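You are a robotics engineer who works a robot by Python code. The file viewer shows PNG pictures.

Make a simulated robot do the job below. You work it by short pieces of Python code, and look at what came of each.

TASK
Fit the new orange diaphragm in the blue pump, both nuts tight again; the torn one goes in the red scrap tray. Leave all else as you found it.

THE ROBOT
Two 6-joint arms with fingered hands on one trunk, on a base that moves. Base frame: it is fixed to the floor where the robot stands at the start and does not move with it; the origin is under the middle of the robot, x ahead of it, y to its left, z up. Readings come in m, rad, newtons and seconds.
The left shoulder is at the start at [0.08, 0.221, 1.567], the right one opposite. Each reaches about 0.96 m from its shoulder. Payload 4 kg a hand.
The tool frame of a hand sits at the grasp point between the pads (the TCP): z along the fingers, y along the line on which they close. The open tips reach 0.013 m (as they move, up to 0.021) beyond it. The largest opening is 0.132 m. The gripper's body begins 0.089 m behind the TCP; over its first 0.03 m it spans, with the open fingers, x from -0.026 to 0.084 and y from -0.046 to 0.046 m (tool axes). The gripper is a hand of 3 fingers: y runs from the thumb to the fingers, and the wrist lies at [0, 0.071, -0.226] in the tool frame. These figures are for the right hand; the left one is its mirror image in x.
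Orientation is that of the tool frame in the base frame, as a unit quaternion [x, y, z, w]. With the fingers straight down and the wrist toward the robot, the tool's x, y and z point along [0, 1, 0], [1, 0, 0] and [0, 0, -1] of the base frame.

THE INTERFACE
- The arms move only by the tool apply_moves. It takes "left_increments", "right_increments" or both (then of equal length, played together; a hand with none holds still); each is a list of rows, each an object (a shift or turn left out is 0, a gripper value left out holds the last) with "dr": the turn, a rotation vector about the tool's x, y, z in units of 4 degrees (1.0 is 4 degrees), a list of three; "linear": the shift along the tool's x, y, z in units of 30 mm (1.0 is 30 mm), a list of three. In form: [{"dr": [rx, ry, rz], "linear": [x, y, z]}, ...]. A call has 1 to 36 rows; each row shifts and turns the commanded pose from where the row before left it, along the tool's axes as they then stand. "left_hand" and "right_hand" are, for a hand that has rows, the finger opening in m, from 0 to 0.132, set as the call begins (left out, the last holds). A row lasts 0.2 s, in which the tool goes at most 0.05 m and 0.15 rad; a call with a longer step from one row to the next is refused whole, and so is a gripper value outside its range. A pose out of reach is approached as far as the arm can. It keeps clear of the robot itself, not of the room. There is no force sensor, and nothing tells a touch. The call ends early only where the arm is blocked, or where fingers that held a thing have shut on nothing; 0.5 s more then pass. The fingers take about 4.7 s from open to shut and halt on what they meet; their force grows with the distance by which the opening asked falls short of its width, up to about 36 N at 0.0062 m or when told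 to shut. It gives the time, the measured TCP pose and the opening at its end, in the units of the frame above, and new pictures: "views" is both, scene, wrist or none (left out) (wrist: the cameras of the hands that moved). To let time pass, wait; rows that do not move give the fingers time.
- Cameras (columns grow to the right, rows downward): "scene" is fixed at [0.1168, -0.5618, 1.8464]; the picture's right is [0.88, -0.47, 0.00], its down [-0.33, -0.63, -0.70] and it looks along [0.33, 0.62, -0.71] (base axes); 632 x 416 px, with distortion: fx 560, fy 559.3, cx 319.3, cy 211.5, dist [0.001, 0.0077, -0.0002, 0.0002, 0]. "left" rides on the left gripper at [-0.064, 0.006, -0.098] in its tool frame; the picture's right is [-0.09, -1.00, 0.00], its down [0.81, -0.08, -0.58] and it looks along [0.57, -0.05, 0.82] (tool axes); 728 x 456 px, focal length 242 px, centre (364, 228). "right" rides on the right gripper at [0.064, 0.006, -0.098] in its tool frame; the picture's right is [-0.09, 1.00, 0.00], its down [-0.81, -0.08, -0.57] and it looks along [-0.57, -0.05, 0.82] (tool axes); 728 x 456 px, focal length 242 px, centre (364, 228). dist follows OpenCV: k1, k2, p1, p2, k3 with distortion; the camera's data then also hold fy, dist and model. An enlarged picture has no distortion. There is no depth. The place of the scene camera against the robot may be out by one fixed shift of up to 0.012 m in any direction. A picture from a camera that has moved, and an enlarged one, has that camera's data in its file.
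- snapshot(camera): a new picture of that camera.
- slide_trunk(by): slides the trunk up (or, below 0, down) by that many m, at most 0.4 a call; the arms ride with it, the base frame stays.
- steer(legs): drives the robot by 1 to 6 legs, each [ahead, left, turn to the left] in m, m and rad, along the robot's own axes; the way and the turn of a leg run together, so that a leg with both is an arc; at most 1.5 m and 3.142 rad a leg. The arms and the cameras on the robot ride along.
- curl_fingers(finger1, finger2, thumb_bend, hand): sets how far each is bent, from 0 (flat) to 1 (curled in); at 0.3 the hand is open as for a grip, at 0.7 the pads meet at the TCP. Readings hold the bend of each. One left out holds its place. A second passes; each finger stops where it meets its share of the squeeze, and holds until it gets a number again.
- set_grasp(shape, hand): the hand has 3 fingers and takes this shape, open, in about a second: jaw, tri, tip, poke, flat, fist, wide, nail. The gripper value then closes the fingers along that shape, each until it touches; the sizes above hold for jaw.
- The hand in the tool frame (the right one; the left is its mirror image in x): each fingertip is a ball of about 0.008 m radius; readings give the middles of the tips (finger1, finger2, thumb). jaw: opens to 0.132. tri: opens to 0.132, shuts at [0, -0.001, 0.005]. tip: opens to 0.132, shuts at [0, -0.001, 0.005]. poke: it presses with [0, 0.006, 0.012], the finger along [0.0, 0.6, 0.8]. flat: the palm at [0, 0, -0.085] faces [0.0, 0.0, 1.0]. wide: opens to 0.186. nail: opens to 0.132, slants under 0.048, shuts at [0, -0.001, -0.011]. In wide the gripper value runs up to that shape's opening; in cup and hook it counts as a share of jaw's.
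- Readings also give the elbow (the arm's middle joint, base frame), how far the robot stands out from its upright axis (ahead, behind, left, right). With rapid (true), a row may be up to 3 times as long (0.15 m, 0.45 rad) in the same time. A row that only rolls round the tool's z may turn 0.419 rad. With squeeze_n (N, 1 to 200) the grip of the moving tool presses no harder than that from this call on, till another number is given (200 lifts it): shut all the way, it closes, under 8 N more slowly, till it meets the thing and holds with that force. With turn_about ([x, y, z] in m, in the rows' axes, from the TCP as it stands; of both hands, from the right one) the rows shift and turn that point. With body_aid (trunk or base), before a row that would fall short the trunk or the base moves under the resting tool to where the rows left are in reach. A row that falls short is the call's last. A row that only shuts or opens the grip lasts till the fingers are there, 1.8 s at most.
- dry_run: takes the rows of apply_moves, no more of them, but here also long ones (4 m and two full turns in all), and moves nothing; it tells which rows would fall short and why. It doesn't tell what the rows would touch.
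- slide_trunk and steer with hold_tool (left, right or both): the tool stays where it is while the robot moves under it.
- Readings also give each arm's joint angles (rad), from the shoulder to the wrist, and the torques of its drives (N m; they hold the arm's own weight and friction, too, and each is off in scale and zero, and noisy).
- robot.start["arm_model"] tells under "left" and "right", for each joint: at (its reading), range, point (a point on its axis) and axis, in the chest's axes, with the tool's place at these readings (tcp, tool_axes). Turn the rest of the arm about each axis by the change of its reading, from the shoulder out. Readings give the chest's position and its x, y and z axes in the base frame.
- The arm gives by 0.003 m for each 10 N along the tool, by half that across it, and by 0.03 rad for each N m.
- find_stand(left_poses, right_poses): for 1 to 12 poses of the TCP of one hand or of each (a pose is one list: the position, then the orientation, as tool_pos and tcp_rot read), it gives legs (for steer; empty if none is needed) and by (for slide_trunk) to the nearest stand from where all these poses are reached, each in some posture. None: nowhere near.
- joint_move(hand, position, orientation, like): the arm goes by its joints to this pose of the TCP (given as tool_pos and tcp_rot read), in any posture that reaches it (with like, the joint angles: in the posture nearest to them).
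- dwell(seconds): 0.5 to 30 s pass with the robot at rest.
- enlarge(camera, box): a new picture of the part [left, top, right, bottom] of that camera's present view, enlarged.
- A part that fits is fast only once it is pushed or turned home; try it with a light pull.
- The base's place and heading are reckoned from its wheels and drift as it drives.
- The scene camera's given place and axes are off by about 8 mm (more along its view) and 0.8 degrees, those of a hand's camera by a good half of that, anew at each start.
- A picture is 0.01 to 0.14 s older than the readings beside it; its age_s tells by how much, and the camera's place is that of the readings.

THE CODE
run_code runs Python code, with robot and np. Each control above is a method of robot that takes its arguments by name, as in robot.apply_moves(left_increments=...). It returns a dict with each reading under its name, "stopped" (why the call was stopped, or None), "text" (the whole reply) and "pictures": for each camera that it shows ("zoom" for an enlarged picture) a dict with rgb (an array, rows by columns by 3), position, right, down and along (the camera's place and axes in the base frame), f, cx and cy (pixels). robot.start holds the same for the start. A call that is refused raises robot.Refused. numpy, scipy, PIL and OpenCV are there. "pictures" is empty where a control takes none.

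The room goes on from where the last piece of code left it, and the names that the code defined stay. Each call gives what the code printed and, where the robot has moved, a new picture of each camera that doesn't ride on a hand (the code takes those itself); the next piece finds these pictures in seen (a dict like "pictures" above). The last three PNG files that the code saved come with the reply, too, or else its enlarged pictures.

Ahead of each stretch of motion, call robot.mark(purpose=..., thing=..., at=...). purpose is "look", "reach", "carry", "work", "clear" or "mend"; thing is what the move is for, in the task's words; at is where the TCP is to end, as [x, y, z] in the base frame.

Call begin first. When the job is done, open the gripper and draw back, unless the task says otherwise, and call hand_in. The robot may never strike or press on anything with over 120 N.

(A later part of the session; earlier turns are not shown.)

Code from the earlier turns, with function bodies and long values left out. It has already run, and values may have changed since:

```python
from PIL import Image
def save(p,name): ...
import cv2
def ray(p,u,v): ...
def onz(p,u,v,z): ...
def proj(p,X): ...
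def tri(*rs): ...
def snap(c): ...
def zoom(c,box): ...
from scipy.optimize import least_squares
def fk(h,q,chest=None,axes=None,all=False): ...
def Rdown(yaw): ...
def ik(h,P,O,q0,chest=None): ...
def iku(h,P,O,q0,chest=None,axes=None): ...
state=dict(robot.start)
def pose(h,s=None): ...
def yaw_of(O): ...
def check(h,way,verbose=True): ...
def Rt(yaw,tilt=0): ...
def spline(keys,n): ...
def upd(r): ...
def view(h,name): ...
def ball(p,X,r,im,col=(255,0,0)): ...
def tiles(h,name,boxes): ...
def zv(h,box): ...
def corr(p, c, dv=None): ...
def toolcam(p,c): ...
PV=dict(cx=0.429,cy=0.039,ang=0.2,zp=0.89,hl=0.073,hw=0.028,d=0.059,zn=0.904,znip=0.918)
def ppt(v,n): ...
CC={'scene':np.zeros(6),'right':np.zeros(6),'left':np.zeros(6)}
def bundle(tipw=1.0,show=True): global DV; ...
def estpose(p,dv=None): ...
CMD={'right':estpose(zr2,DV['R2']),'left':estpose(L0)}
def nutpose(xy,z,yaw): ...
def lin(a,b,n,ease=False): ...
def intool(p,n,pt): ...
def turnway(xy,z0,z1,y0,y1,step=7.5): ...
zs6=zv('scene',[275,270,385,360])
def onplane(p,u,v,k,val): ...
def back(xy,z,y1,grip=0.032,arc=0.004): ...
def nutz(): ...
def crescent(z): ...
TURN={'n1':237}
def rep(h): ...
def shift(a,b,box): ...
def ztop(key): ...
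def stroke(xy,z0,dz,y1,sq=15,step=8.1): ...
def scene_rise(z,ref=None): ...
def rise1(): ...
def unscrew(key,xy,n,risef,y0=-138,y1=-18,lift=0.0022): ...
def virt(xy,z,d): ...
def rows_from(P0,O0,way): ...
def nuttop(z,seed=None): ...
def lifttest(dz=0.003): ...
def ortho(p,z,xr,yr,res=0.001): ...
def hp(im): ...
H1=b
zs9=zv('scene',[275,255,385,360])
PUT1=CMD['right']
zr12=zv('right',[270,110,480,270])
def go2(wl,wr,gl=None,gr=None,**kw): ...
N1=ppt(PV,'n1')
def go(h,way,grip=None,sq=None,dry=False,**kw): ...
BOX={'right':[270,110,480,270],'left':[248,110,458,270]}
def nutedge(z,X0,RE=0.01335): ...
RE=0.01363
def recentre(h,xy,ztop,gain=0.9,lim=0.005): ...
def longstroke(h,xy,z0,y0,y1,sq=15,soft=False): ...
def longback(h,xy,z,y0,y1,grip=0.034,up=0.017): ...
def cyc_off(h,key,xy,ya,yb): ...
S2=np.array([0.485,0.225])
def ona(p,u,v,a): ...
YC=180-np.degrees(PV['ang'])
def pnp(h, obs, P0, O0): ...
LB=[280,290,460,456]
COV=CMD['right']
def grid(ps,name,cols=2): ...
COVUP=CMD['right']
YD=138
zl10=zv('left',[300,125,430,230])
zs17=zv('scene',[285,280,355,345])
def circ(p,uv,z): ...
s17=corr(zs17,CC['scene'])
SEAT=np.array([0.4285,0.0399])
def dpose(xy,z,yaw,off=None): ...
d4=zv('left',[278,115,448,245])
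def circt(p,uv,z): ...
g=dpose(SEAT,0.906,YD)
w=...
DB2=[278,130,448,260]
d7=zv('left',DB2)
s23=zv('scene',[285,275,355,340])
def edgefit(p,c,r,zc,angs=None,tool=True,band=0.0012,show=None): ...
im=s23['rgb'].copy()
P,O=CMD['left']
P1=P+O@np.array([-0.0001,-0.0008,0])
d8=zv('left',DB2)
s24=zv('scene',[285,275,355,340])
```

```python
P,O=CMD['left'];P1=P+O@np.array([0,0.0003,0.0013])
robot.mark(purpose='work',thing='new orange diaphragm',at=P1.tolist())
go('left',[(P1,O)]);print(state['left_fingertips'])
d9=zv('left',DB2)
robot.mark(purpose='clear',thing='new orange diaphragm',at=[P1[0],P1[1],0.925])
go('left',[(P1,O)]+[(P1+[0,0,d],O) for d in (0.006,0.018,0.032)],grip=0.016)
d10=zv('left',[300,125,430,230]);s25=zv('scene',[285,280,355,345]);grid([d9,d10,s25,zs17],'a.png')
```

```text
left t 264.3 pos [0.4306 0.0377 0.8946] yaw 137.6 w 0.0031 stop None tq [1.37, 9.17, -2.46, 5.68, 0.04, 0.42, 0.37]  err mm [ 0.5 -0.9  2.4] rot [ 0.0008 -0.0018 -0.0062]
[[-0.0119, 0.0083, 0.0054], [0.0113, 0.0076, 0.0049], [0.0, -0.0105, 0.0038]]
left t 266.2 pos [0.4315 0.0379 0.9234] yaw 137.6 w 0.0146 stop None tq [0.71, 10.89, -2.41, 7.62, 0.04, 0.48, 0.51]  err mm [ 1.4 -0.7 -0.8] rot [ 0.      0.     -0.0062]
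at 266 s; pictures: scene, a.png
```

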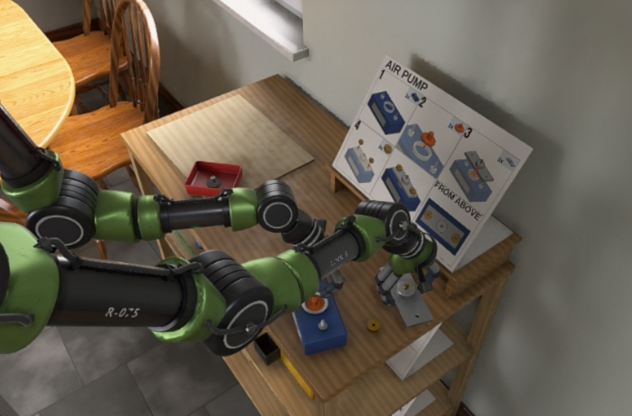

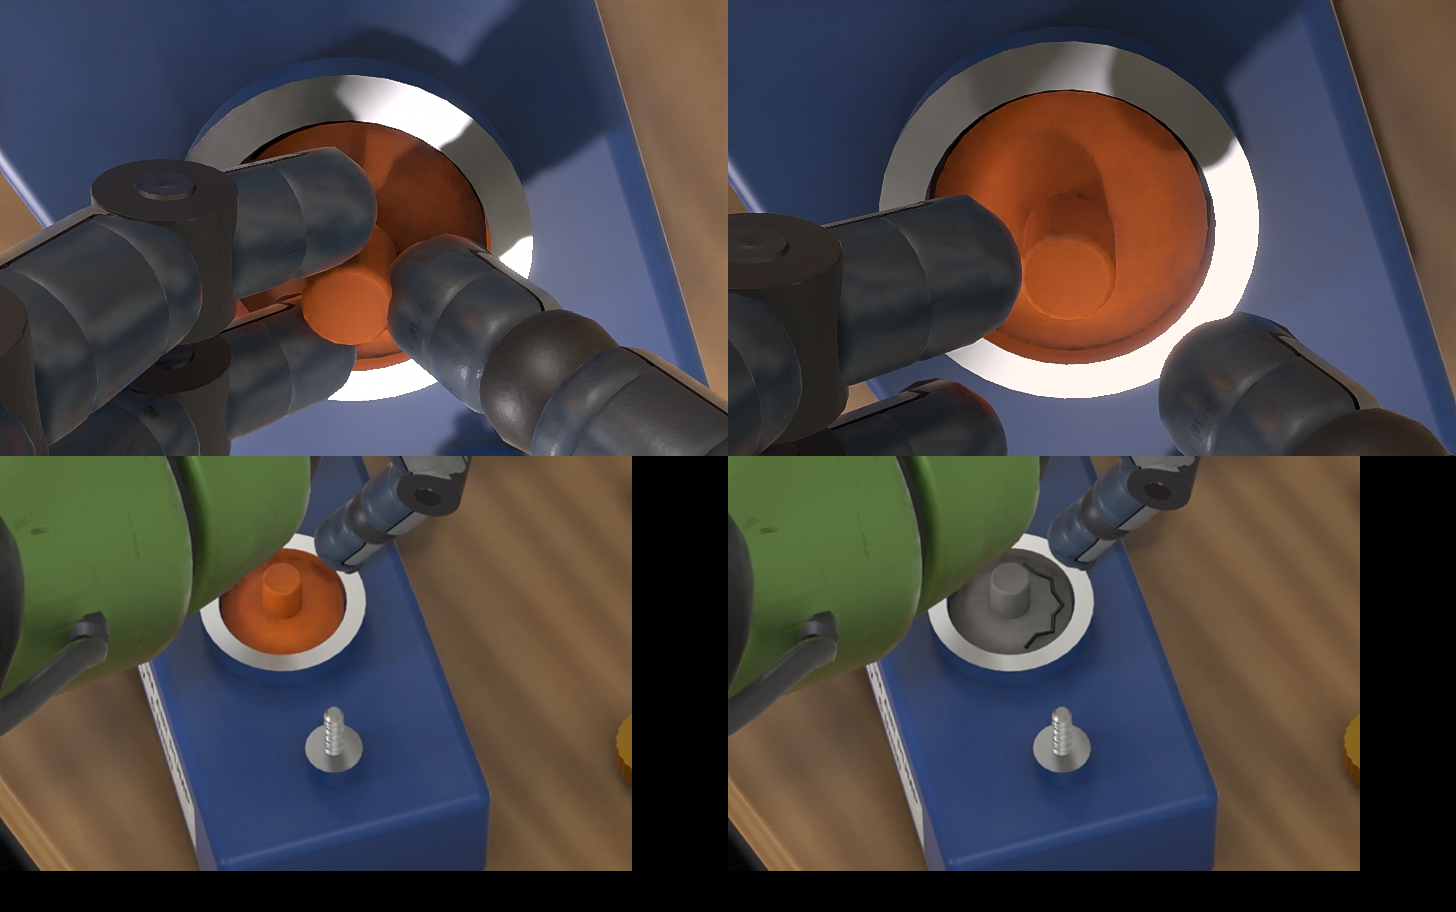

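```python
P,O=CMD['right'];Pl,Ol=CMD['left'];n=13;Pc=COVUP[0]-[0,0,0.003]
wr=spline([(0,*P,YC),(0.25,0.572,-0.053,0.937,YC),(0.78,Pc[0]+0.018,Pc[1]-0.011,0.93,YC),(0.9,Pc[0],Pc[1],0.922,YC),(1,*Pc,YC)],n)
wl=spline([(0,*Pl,YD),(0.15,Pl[0]+0.006,Pl[1]+0.03,0.936,140),(0.65,0.48,0.21,0.92,152),(1,*S2,0.8955,155)],n)
t=robot.dry_run(left_increments=rows_from(*CMD['left'],wl),right_increments=rows_from(*CMD['right'],wr))['text'];print(t)
if t.startswith('every'):
    robot.mark(purpose='carry',thing='pump cover',at=COV[0].tolist())
    go2(wl,wr,gl=0.036)
    cov2=[zv('right',[270,0,480,130]),zv('right',[280,220,470,340]),zv('left',LB),zv('scene',[275,255,385,360])];grid(cov2,'a.png')
```

```text
every row is in reach
left fingertips at the last pose, as now bent (base frame): [[0.476, 0.242, 0.89], [0.466, 0.221, 0.891], [0.501, 0.217, 0.892]]
right fingertips at the last pose, as now bent (base frame): [[0.393, 0.035, 0.909], [0.397, 0.058, 0.909], [0.462, 0.033, 0.91]]
left t 269.2 pos [0.4861 0.2237 0.8943] yaw 154.5 w 0.0345 stop None tq [0.88, 11.88, -2.47, 6.95, 0.15, 0.61, 0.5]  err mm [ 1.1 -1.3 -1.2] rot [-0.0011  0.0017 -0.0084]
right t 269.2 pos [0.4272 0.0404 0.913 ] yaw 168.6 w 0.0508 stop None tq [0.11, 16.15, -0.14, 6.85, -0.65, 0.39, 0.14]  err mm [-1.   0.3 -1.7] rot [0.0059 0.0022 0.0039]
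at 269 s; pictures: scene, a.png
```

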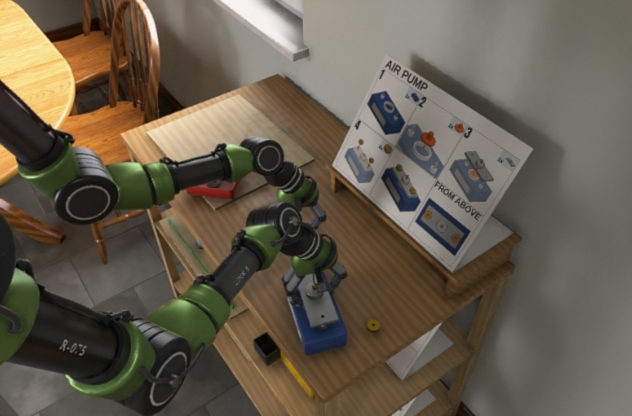

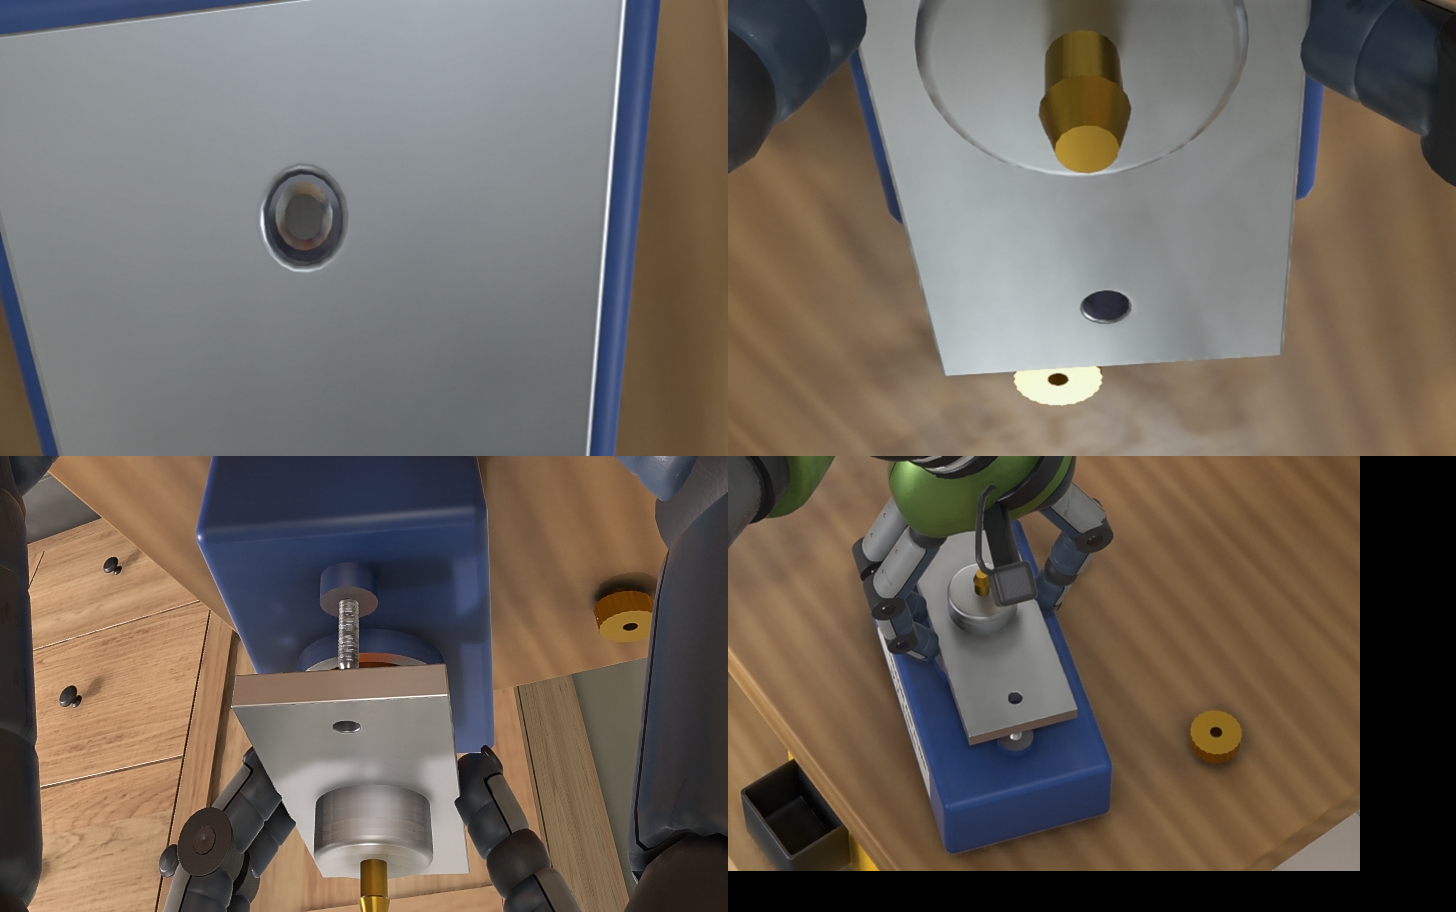

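```python
P,O=CMD['right']
go('right',[(P-[0,0,d],O) for d in (0.003,0.005,0.007,0.009,0.012,0.016,0.020,0.023,0.0255)])
cov3=[zv('right',[270,0,480,130]),zv('right',[280,220,470,340]),zv('left',LB),zv('scene',[275,255,385,360])];grid(cov3,'a.png')
```

```text
right t 271.4 pos [0.4284 0.0408 0.8894] yaw 168.6 w 0.0508 stop None tq [0.31, 16.16, -0.17, 6.36, -0.57, 0.35, 0.01]  err mm [0.2 0.7 0.2] rot [0.0059 0.0022 0.0024]
at 271 s; pictures: scene, a.png
```

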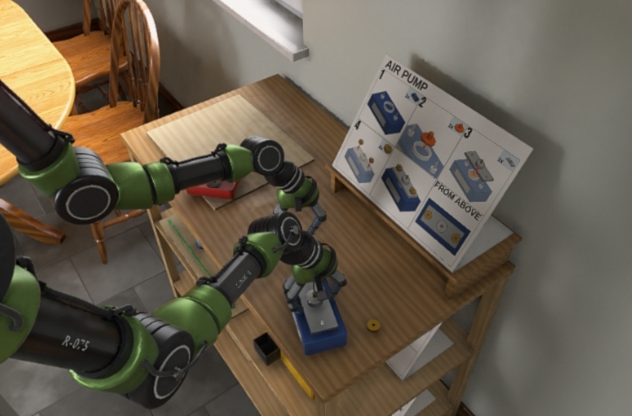

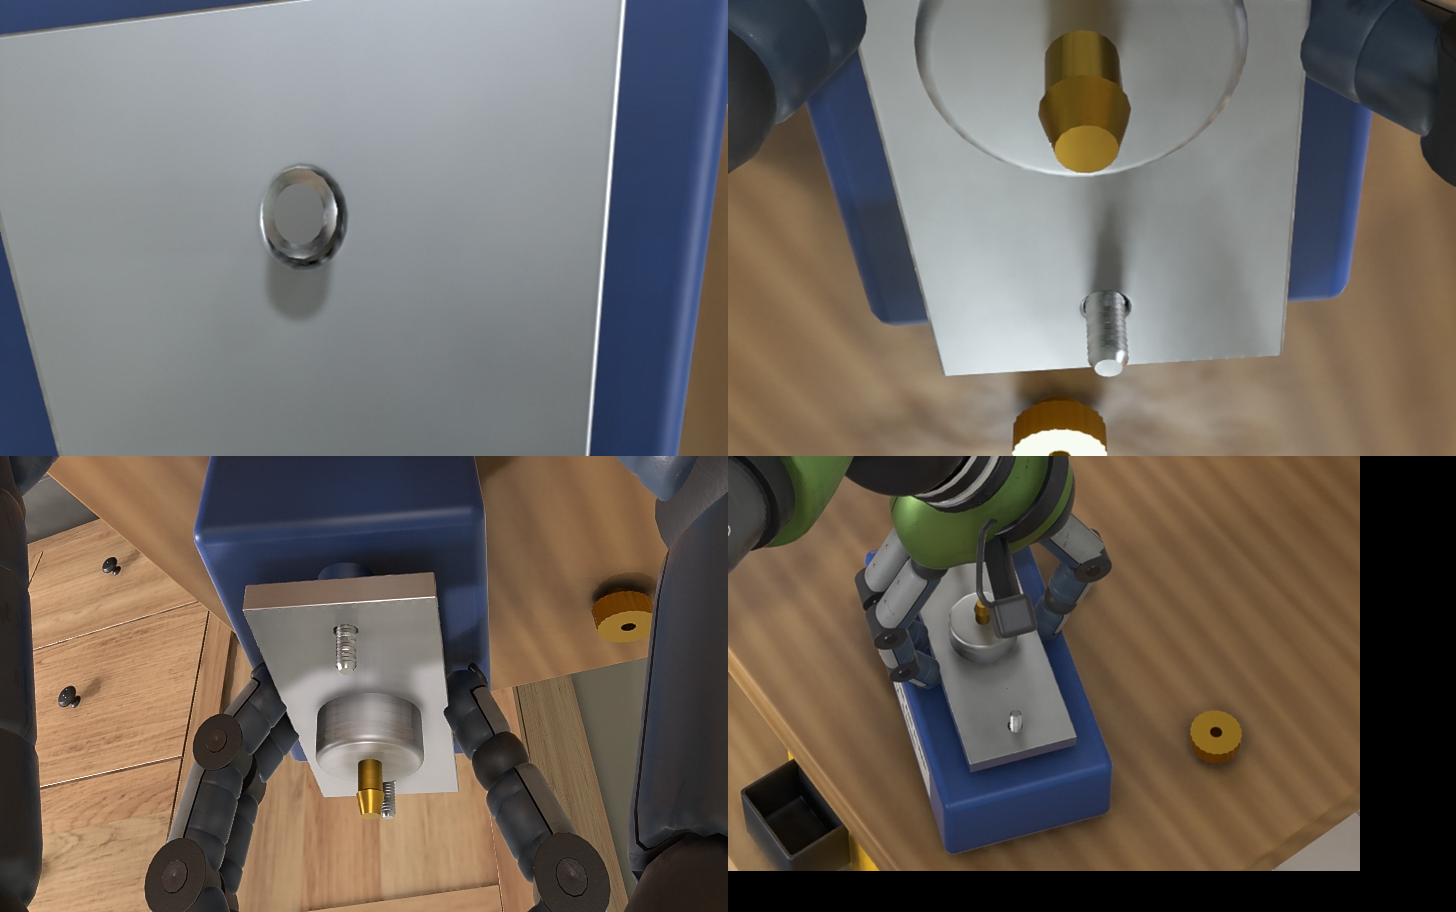

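```python
P,O=CMD['right'];Ph=PUT1[0]+[0,0,0.04]
w=[(P,O)]+spline([(0,*P,YC),(0.12,P[0],P[1],0.904,YC),(0.32,P[0]+0.008,P[1]-0.008,0.936,171),(0.75,Ph[0]-0.005,Ph[1]+0.005,0.917,187),(1,*Ph,190)],12)
robot.mark(purpose='reach',thing='near nut of the pump',at=PUT1[0].tolist())
go('right',w[:5],grip=0.066)
go('right',w[5:],grip=0.036)
z=zv('right',BOX['right']);X,_,fr=nutedge(z,[0,0,0.041],RE);print(X,fr,nutedge(zr12,[0,0,0.041],RE))
s26=zv('scene',[275,255,385,360]);l26=zv('left',LB);grid([z,l26,s26,zs9],'a.png')
```

```text
right t 273.7 pos [0.4362 0.03   0.9342] yaw 171.5 w 0.0656 stop None tq [2.01, 14.18, 0.22, 6.63, -0.41, 0.3, -0.08]  err mm [-1.  -1.2 -1.8] rot [0.003  0.0026 0.0039]
right t 275.9 pos [ 0.5258 -0.0401  0.8771] yaw -170.0 w 0.0349 stop None tq [1.25, 18.25, 0.3, 5.56, -0.25, 0.46, 0.14]  err mm [ 0.8 -0.1 -0.4] rot [ 0.0039  0.0046 -0.0004]
[-0.     -0.0009  0.0426] 0.9270833333333334 (array([-0.0008, -0.0006,  0.0429]), np.float64(0.01363418763456374), np.float64(0.921875))
at 276 s; pictures: scene, a.png
```

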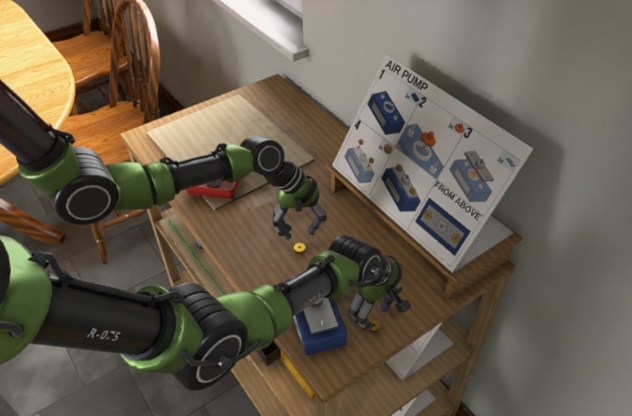

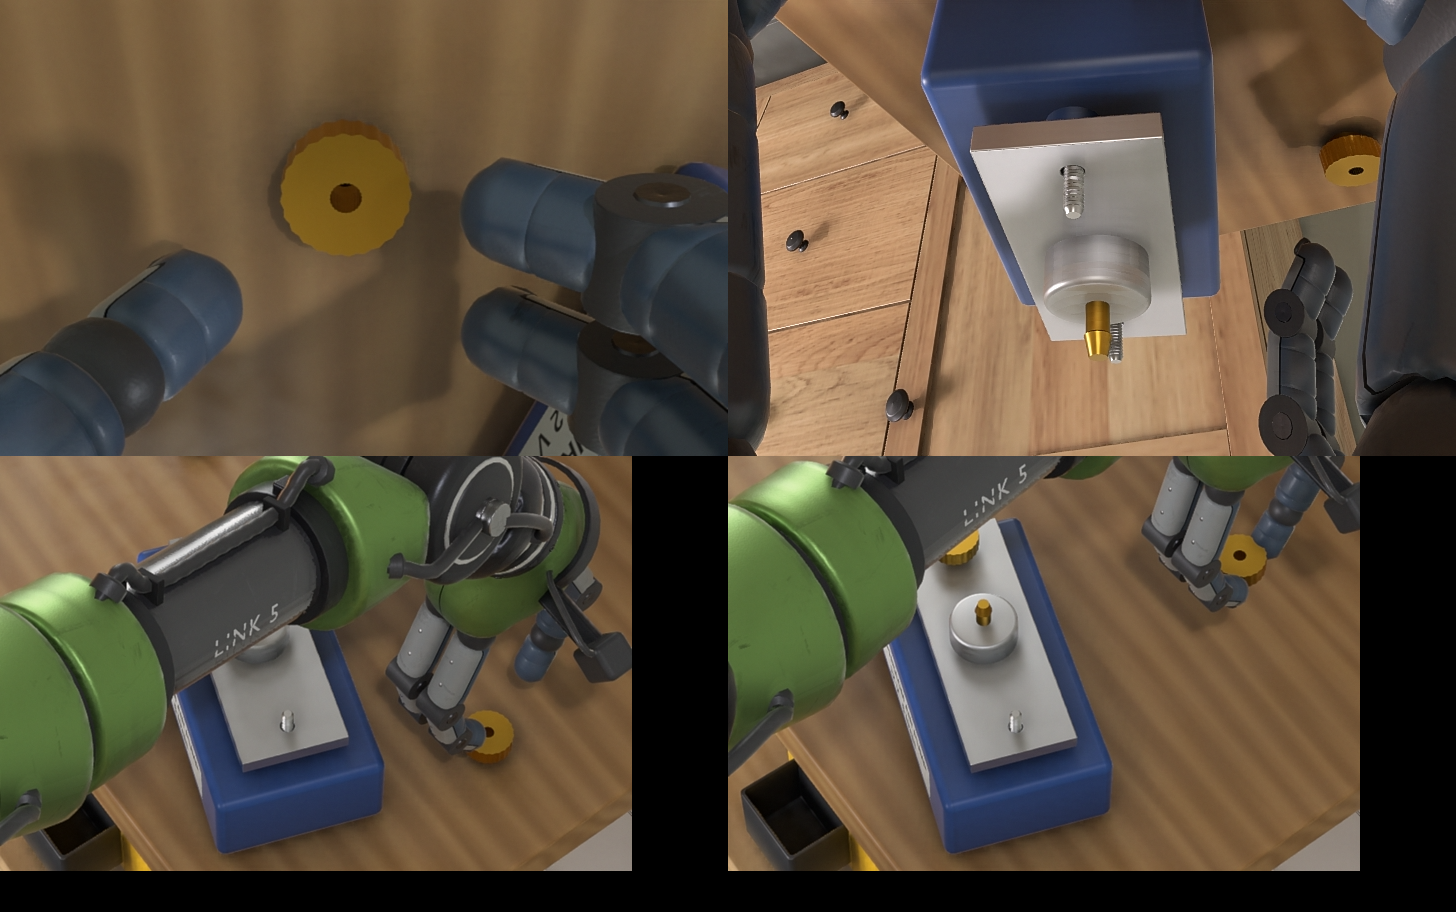

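```python
P,O=CMD['right'];Pg=P+O@np.array([0,-0.0011,0.0415])
go('right',lin((P,O),(Pg,O),4,True))
z=zv('right',BOX['right']);X,_,fr=nutedge(z,[0,0,0.001],RE);print(X,fr)
if np.abs(X[:2]).max()<0.0015 and abs(X[2]-0.0005)<0.0017:
    go('right',[CMD['right']],grip=0.0,sq=15)
    z2_=zv('right',BOX['right'])
    P,O=CMD['right']
    w=spline([(0,*P,190),(0.1,P[0],P[1],0.85,190),(0.42,0.505,-0.036,0.925,190),(0.75,N1[0]+0.012,N1[1]-0.002,0.934,190),(0.88,N1[0],N1[1],0.927,190),(1,N1[0],N1[1],0.9195,190)],14)
    robot.mark(purpose='carry',thing='near nut of the pump',at=[N1[0],N1[1],0.907])
    go('right',w)
    n_a=zv('right',BOX['right']);n_s=zv('scene',[290,285,360,350]);n_l=zv('left',[325,380,430,456]);grid([z,z2_,n_a,H1],'a.png');grid([n_s,n_l],'b.png')
```

```text
right t 277.3 pos [ 0.528  -0.0381  0.8353] yaw -170.0 w 0.035 stop None tq [-0.19, 17.06, 0.97, 3.85, -0.26, 0.29, 0.11]  err mm [ 1.9  1.7 -0.7] rot [ 0.0041  0.0018 -0.0004]
[0.0005 0.0019 0.0003] 1.0
at 277 s; pictures: scene, 369_zoom.png
```

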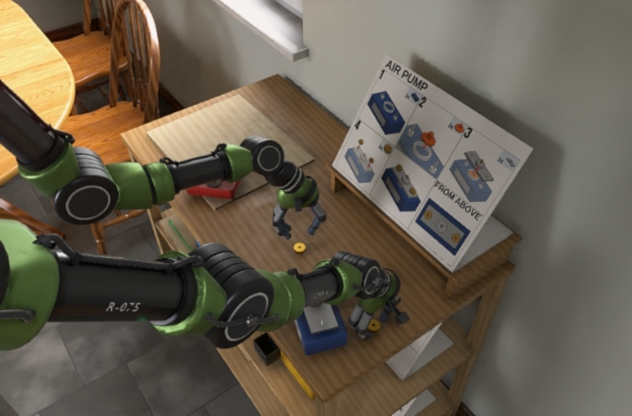

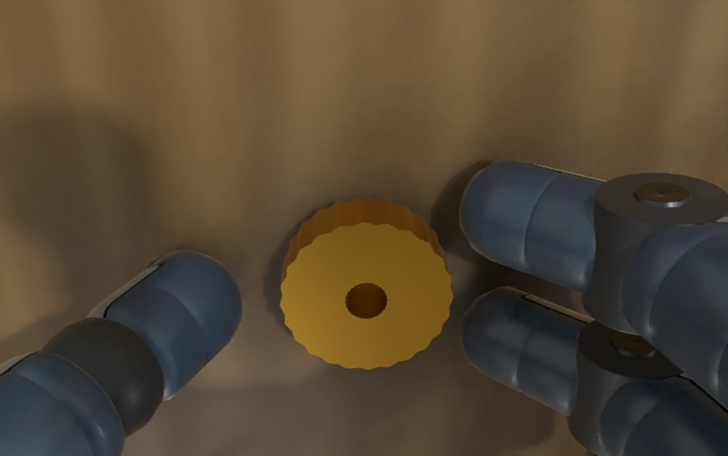

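```python
P,O=CMD['right'];g=(P+O@np.array([0.0003,0.0013,-0.0007]),O)
go('right',[g]*5,grip=0.0,sq=15)
z2_=zv('right',BOX['right'])
assert 0.015<state['right_grip_width']<0.024
P,O=CMD['right']
w=spline([(0,*P,190),(0.1,P[0],P[1],0.85,190),(0.42,0.505,-0.036,0.925,190),(0.75,N1[0]+0.012,N1[1]-0.002,0.934,190),(0.88,N1[0],N1[1],0.927,190),(1,N1[0],N1[1],0.9195,190)],14)
robot.mark(purpose='carry',thing='near nut of the pump',at=[N1[0],N1[1],0.907])
go('right',w)
n_a=zv('right',BOX['right']);n_s=zv('scene',[290,285,360,350]);n_l=zv('left',[325,380,430,456]);grid([z2_,n_a,H1],'a.png');grid([n_s,n_l],'b.png')
```

```text
right t 278.8 pos [ 0.5251 -0.0401  0.8354] yaw -170.0 w 0.0187 stop None tq [1.14, 18.35, -0.39, 5.14, -0.18, 0.45, 0.1]  err mm [ 0.2  0.2 -1.3] rot [ 0.0039  0.0046 -0.0004]
right t 282.1 pos [ 0.4165 -0.0174  0.9182] yaw -169.4 w 0.0186 stop None tq [0.59, 12.75, 1.21, 6.68, -0.3, 0.56, 0.1]  err mm [-0.1 -0.4 -1.3] rot [0.0041 0.0018 0.0096]
at 282 s; pictures: scene, a.png, b.png
```

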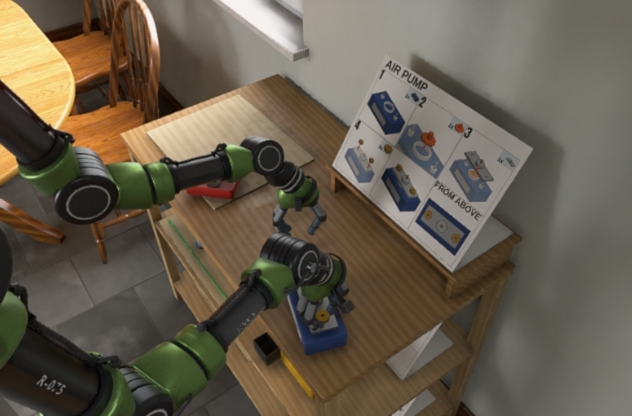

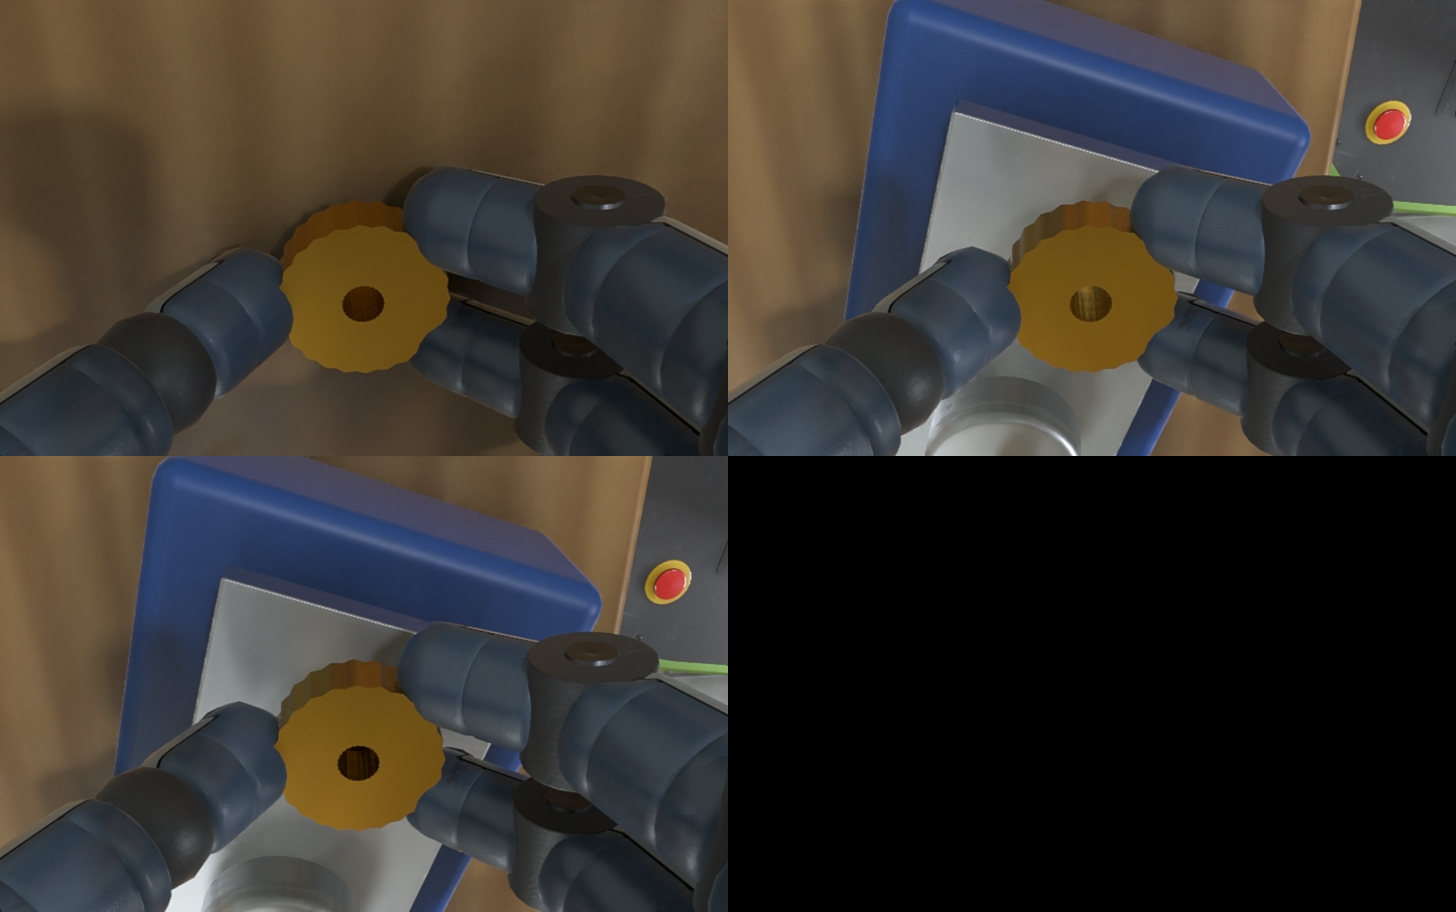

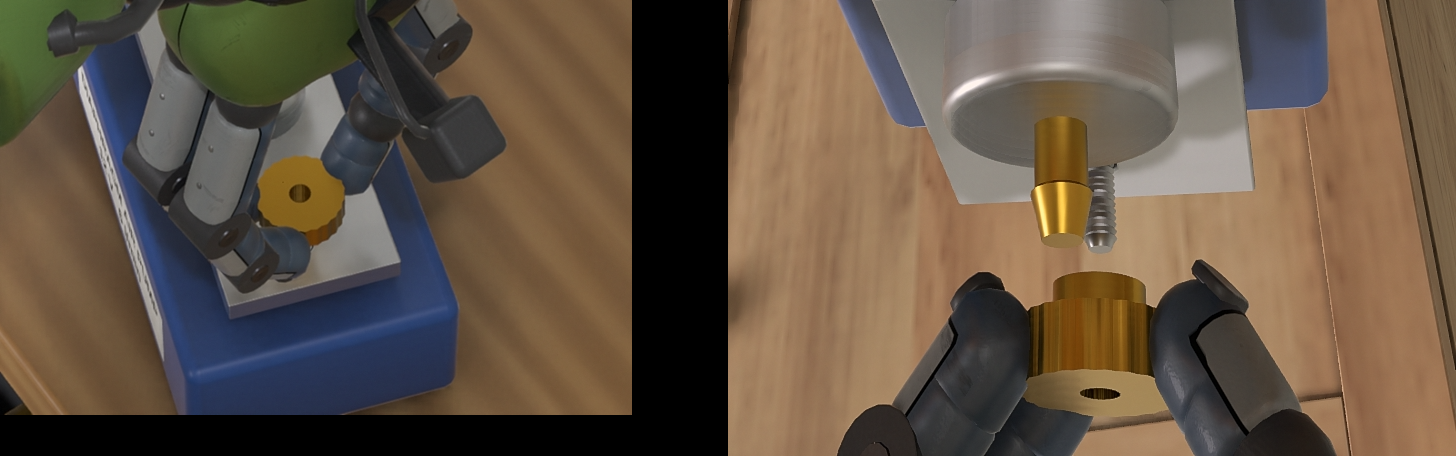

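```python
cl=corr(n_l,CC['left']);cs=corr(n_s,CC['scene'])
Xn=tri(ray(cl,372,393.5),ray(cs,300,193));Xs=tri(ray(cl,373,250),ray(s17,333,256));print(Xn,Xs,(Xn[0]-Xs[0])*1000)
tc=toolcam(n_a,CC['right'])
O=CMD['right'][1]
for nm,p_,cn,hole,zs_ in [('now',n_a,(227,111),(363,303.5),(0.028,0.029,0.03)),('H1',H1,(222,122),(358,307),(0.0205,0.0215))]:
    for z_ in zs_:
        Xc=onplane(tc,*cn,2,z_);print(nm,z_,'stud in tool',((Xc+O.T@(N1-ppt(PV,'bn')))*1000).round(1),'nut',(onplane(tc,*hole,2,0.0)*1000).round(1))
print(nutedge(n_a,[0,0.001,0],RE),nutedge(H1,[0,0.001,0],RE))
```

```text
(array([ 0.4154, -0.0185,  0.9215]), [0.0005028772643743184, 0.0005028772643743861]) (array([ 0.4166, -0.0176,  0.9026]), [0.0006678136944255878, 0.0006678136944256738]) [-1.1955 -0.8676 18.9623]
now 0.028 stud in tool [ 0.4  0.5 13.7] nut [ 0.2  1.4 -0. ]
now 0.029 stud in tool [ 0.2  0.3 14.7] nut [ 0.2  1.4 -0. ]
now 0.03 stud in tool [-0.1  0.1 15.7] nut [ 0.2  1.4 -0. ]
H1 0.0205 stud in tool [0.9 0.7 6.2] nut [-0.4  0.5  0. ]
H1 0.0215 stud in tool [0.6 0.5 7.2] nut [-0.4  0.5  0. ]
(array([-0.0004,  0.0012,  0.0008]), np.float64(0.01362745956042875), np.float64(0.6145833333333334)) (array([-0.0009,  0.0005,  0.0008]), np.float64(0.01363289632455969), np.float64(0.7708333333333334))
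at 282 s; pictures: none, as the robot has not moved
```

```python
P,O=CMD['right'];P1=P+[0.0008,0.0007,0]
go('right',[(P1-[0,0,d],O) for d in (0.0015,0.0035,0.0055,0.0075,0.010,0.0125)])
n_a=zv('right',BOX['right']);n_s=zv('scene',[290,285,360,350]);n_l=zv('left',[325,380,430,456]);nz=nutz();grid([n_a,nz,n_s,n_l],'a.png');print(rise1()[0])
```

```text
right t 283.6 pos [ 0.4178 -0.0164  0.9061] yaw -169.4 w 0.0183 stop None tq [0.83, 11.02, 0.72, 5.68, -0.44, 0.13, -0.08]  err mm [ 0.4 -0.1 -0.9] rot [0.0041 0.0018 0.0096]
4.141811971041108
at 284 s; pictures: scene, a.png
```

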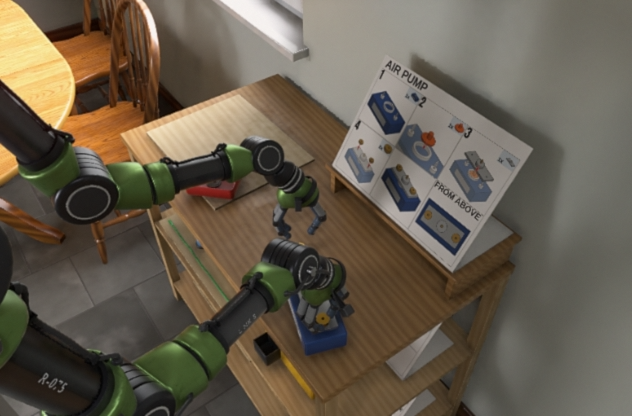

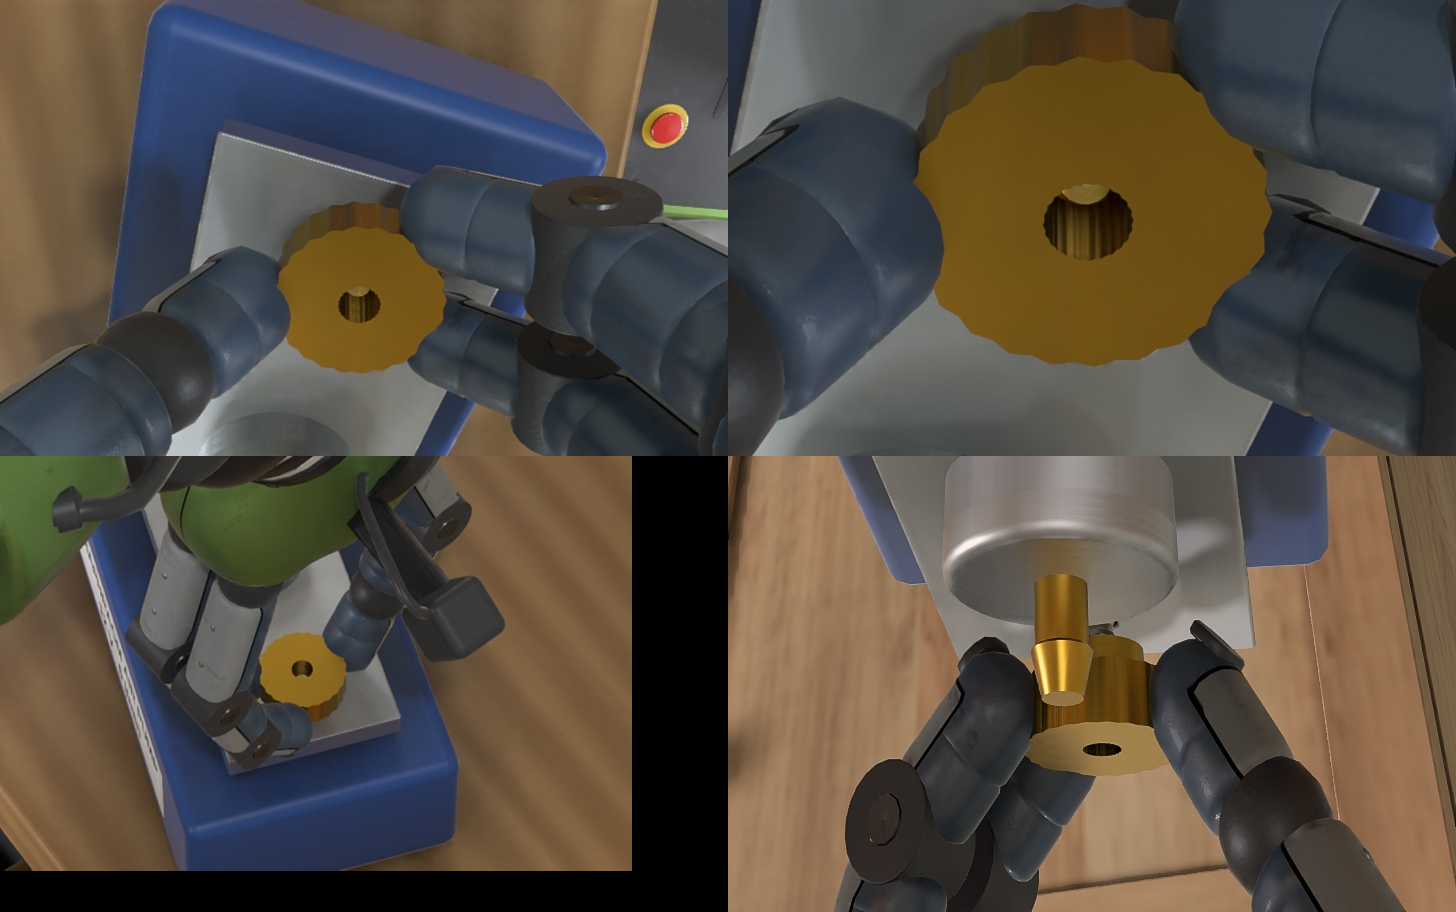

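```python
P,O=CMD['right'];P1=P-[0,0,0.001]
robot.mark(purpose='work',thing='near nut of the pump',at=P1.tolist())
w=[(P-[0,0,0.0005],Rdown(186)),(P1,Rdown(179))]+[(P1,Rdown(y)) for y in np.linspace(179,-145,33)[1:]]
go('right',w)
def look1(name='a.png'):
    global n_a,n_s,n_l,nz
    n_a=zv('right',BOX['right']);n_s=zv('scene',[275,270,385,360]);n_l=zv('left',[325,380,430,456]);nz=nutz();grid([n_a,nz,n_s,n_l],name);print('rise',(scene_rise(zs6)-scene_rise(n_s))/1.3076,crescent(nz))
look1()
```

```text
right t 291.1 pos [ 0.4177 -0.0165  0.9028] yaw -144.8 w 0.0172 stop None tq [2.19, 12.37, 0.26, 6.17, -0.56, 0.87, -0.2]  err mm [ 0.3 -0.2 -3.2] rot [0.0081 0.0026 0.004 ]
rise -9.97629244417252 {'u': np.float64(355.5), 'vb': np.int64(261), 'w': np.int64(90), 'th': 38.111111111111114}
at 291 s; pictures: scene, a.png
```

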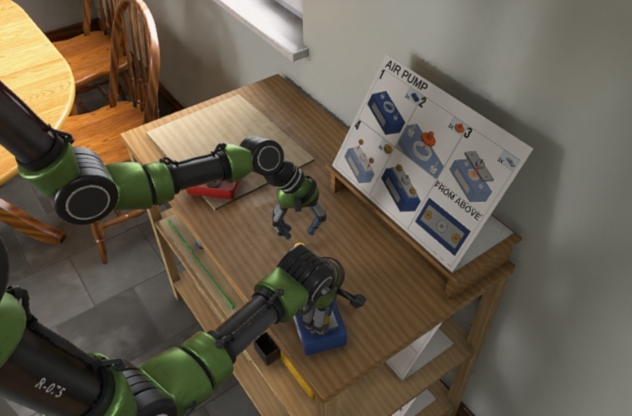

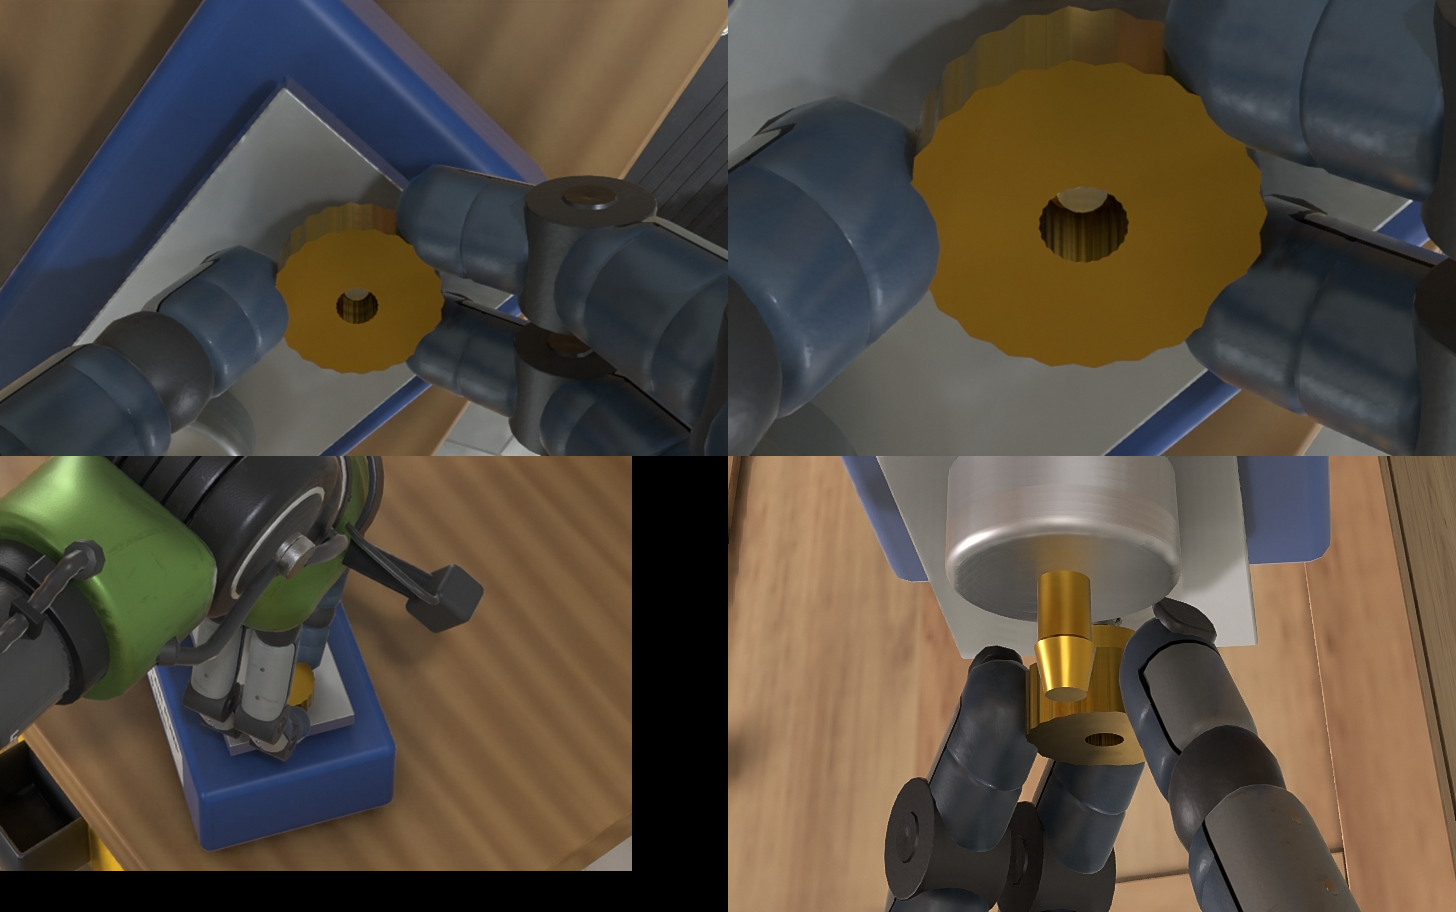

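```python
TURN['n1']=1125
def cyc_on(h,key,xy,ya,yb,yend=None,sq=15):
    # ya: start of the clockwise stroke, yb: where the hand stands now
    z0=ztop(key)+0.0003
    longback(h,xy,z0,yb,ya,up=0.9182-z0,grip=0.035)
    ok,z=recentre(h,xy,ztop(key))
    if not ok: save(z,'c.png'); raise RuntimeError('fit')
    if h=='right': print('   rise',rise1()[0])
    yend=yb if yend is None else yend
    longstroke(h,xy,z0,ya,yend,sq=sq);TURN[key]-=ya-yend
CMD['right']=(CMD['right'][0]-[0,0,0.0012],CMD['right'][1])
cyc_on('right','n1',N1,190,-145);look1('b.png')
cyc_on('right','n1',N1,190,-145);look1();print(TURN)
```

```text
right t 297.1 pos [ 0.4158 -0.0166  0.9084] yaw -169.7 w 0.034 stop None tq [0.74, 12.86, 0.45, 6.83, -0.32, 0.44, 0.04]  err mm [-0.8  0.4  2. ] rot [ 0.0031 -0.0026  0.0053]
   nut in tool [-0.8 -0.9  2. ] corr [-0.8 -0.9  1.7] fit 0.98 True
   rise 3.2291985316610554
right t 305.0 pos [ 0.4171 -0.0174  0.9038] yaw -144.7 w 0.0179 stop None tq [0.35, 14.62, 0.6, 7.47, 0.17, 0.85, 0.13]  err mm [ 0.5 -0.4 -2.6] rot [ 0.0089 -0.0001  0.0058]
rise -9.97629244417252 {'u': np.float64(352.5), 'vb': np.int64(263), 'w': np.int64(90), 'th': 33.111111111111114}
right t 311.1 pos [ 0.4173 -0.017   0.9039] yaw -169.9 w 0.0342 stop None tq [0.72, 13.16, 0.47, 6.38, -0.4, 0.45, 0.06]  err mm [ 0.7  0.  -1.5] rot [0.0013 0.0015 0.0024]
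   nut in tool [0.4 0.4 0.1] corr [ 0.3  0.5 -0.2] fit 0.98 True
   rise 2.3522738859998085
right t 319.2 pos [ 0.4179 -0.0166  0.9035] yaw -144.9 w 0.0182 stop None tq [2.33, 15.84, 0.07, 9.53, -0.5, 1.56, -0.28]  err mm [ 1.  -0.  -1.7] rot [ 0.0018 -0.0009  0.0013]
rise -9.97629244417252 {'u': np.float64(355.5), 'vb': np.int64(264), 'w': np.int64(90), 'th': 33.666666666666664}
{'n1': 455, 'n2': 1690}
at 319 s; pictures: scene, b.png, a.png
```

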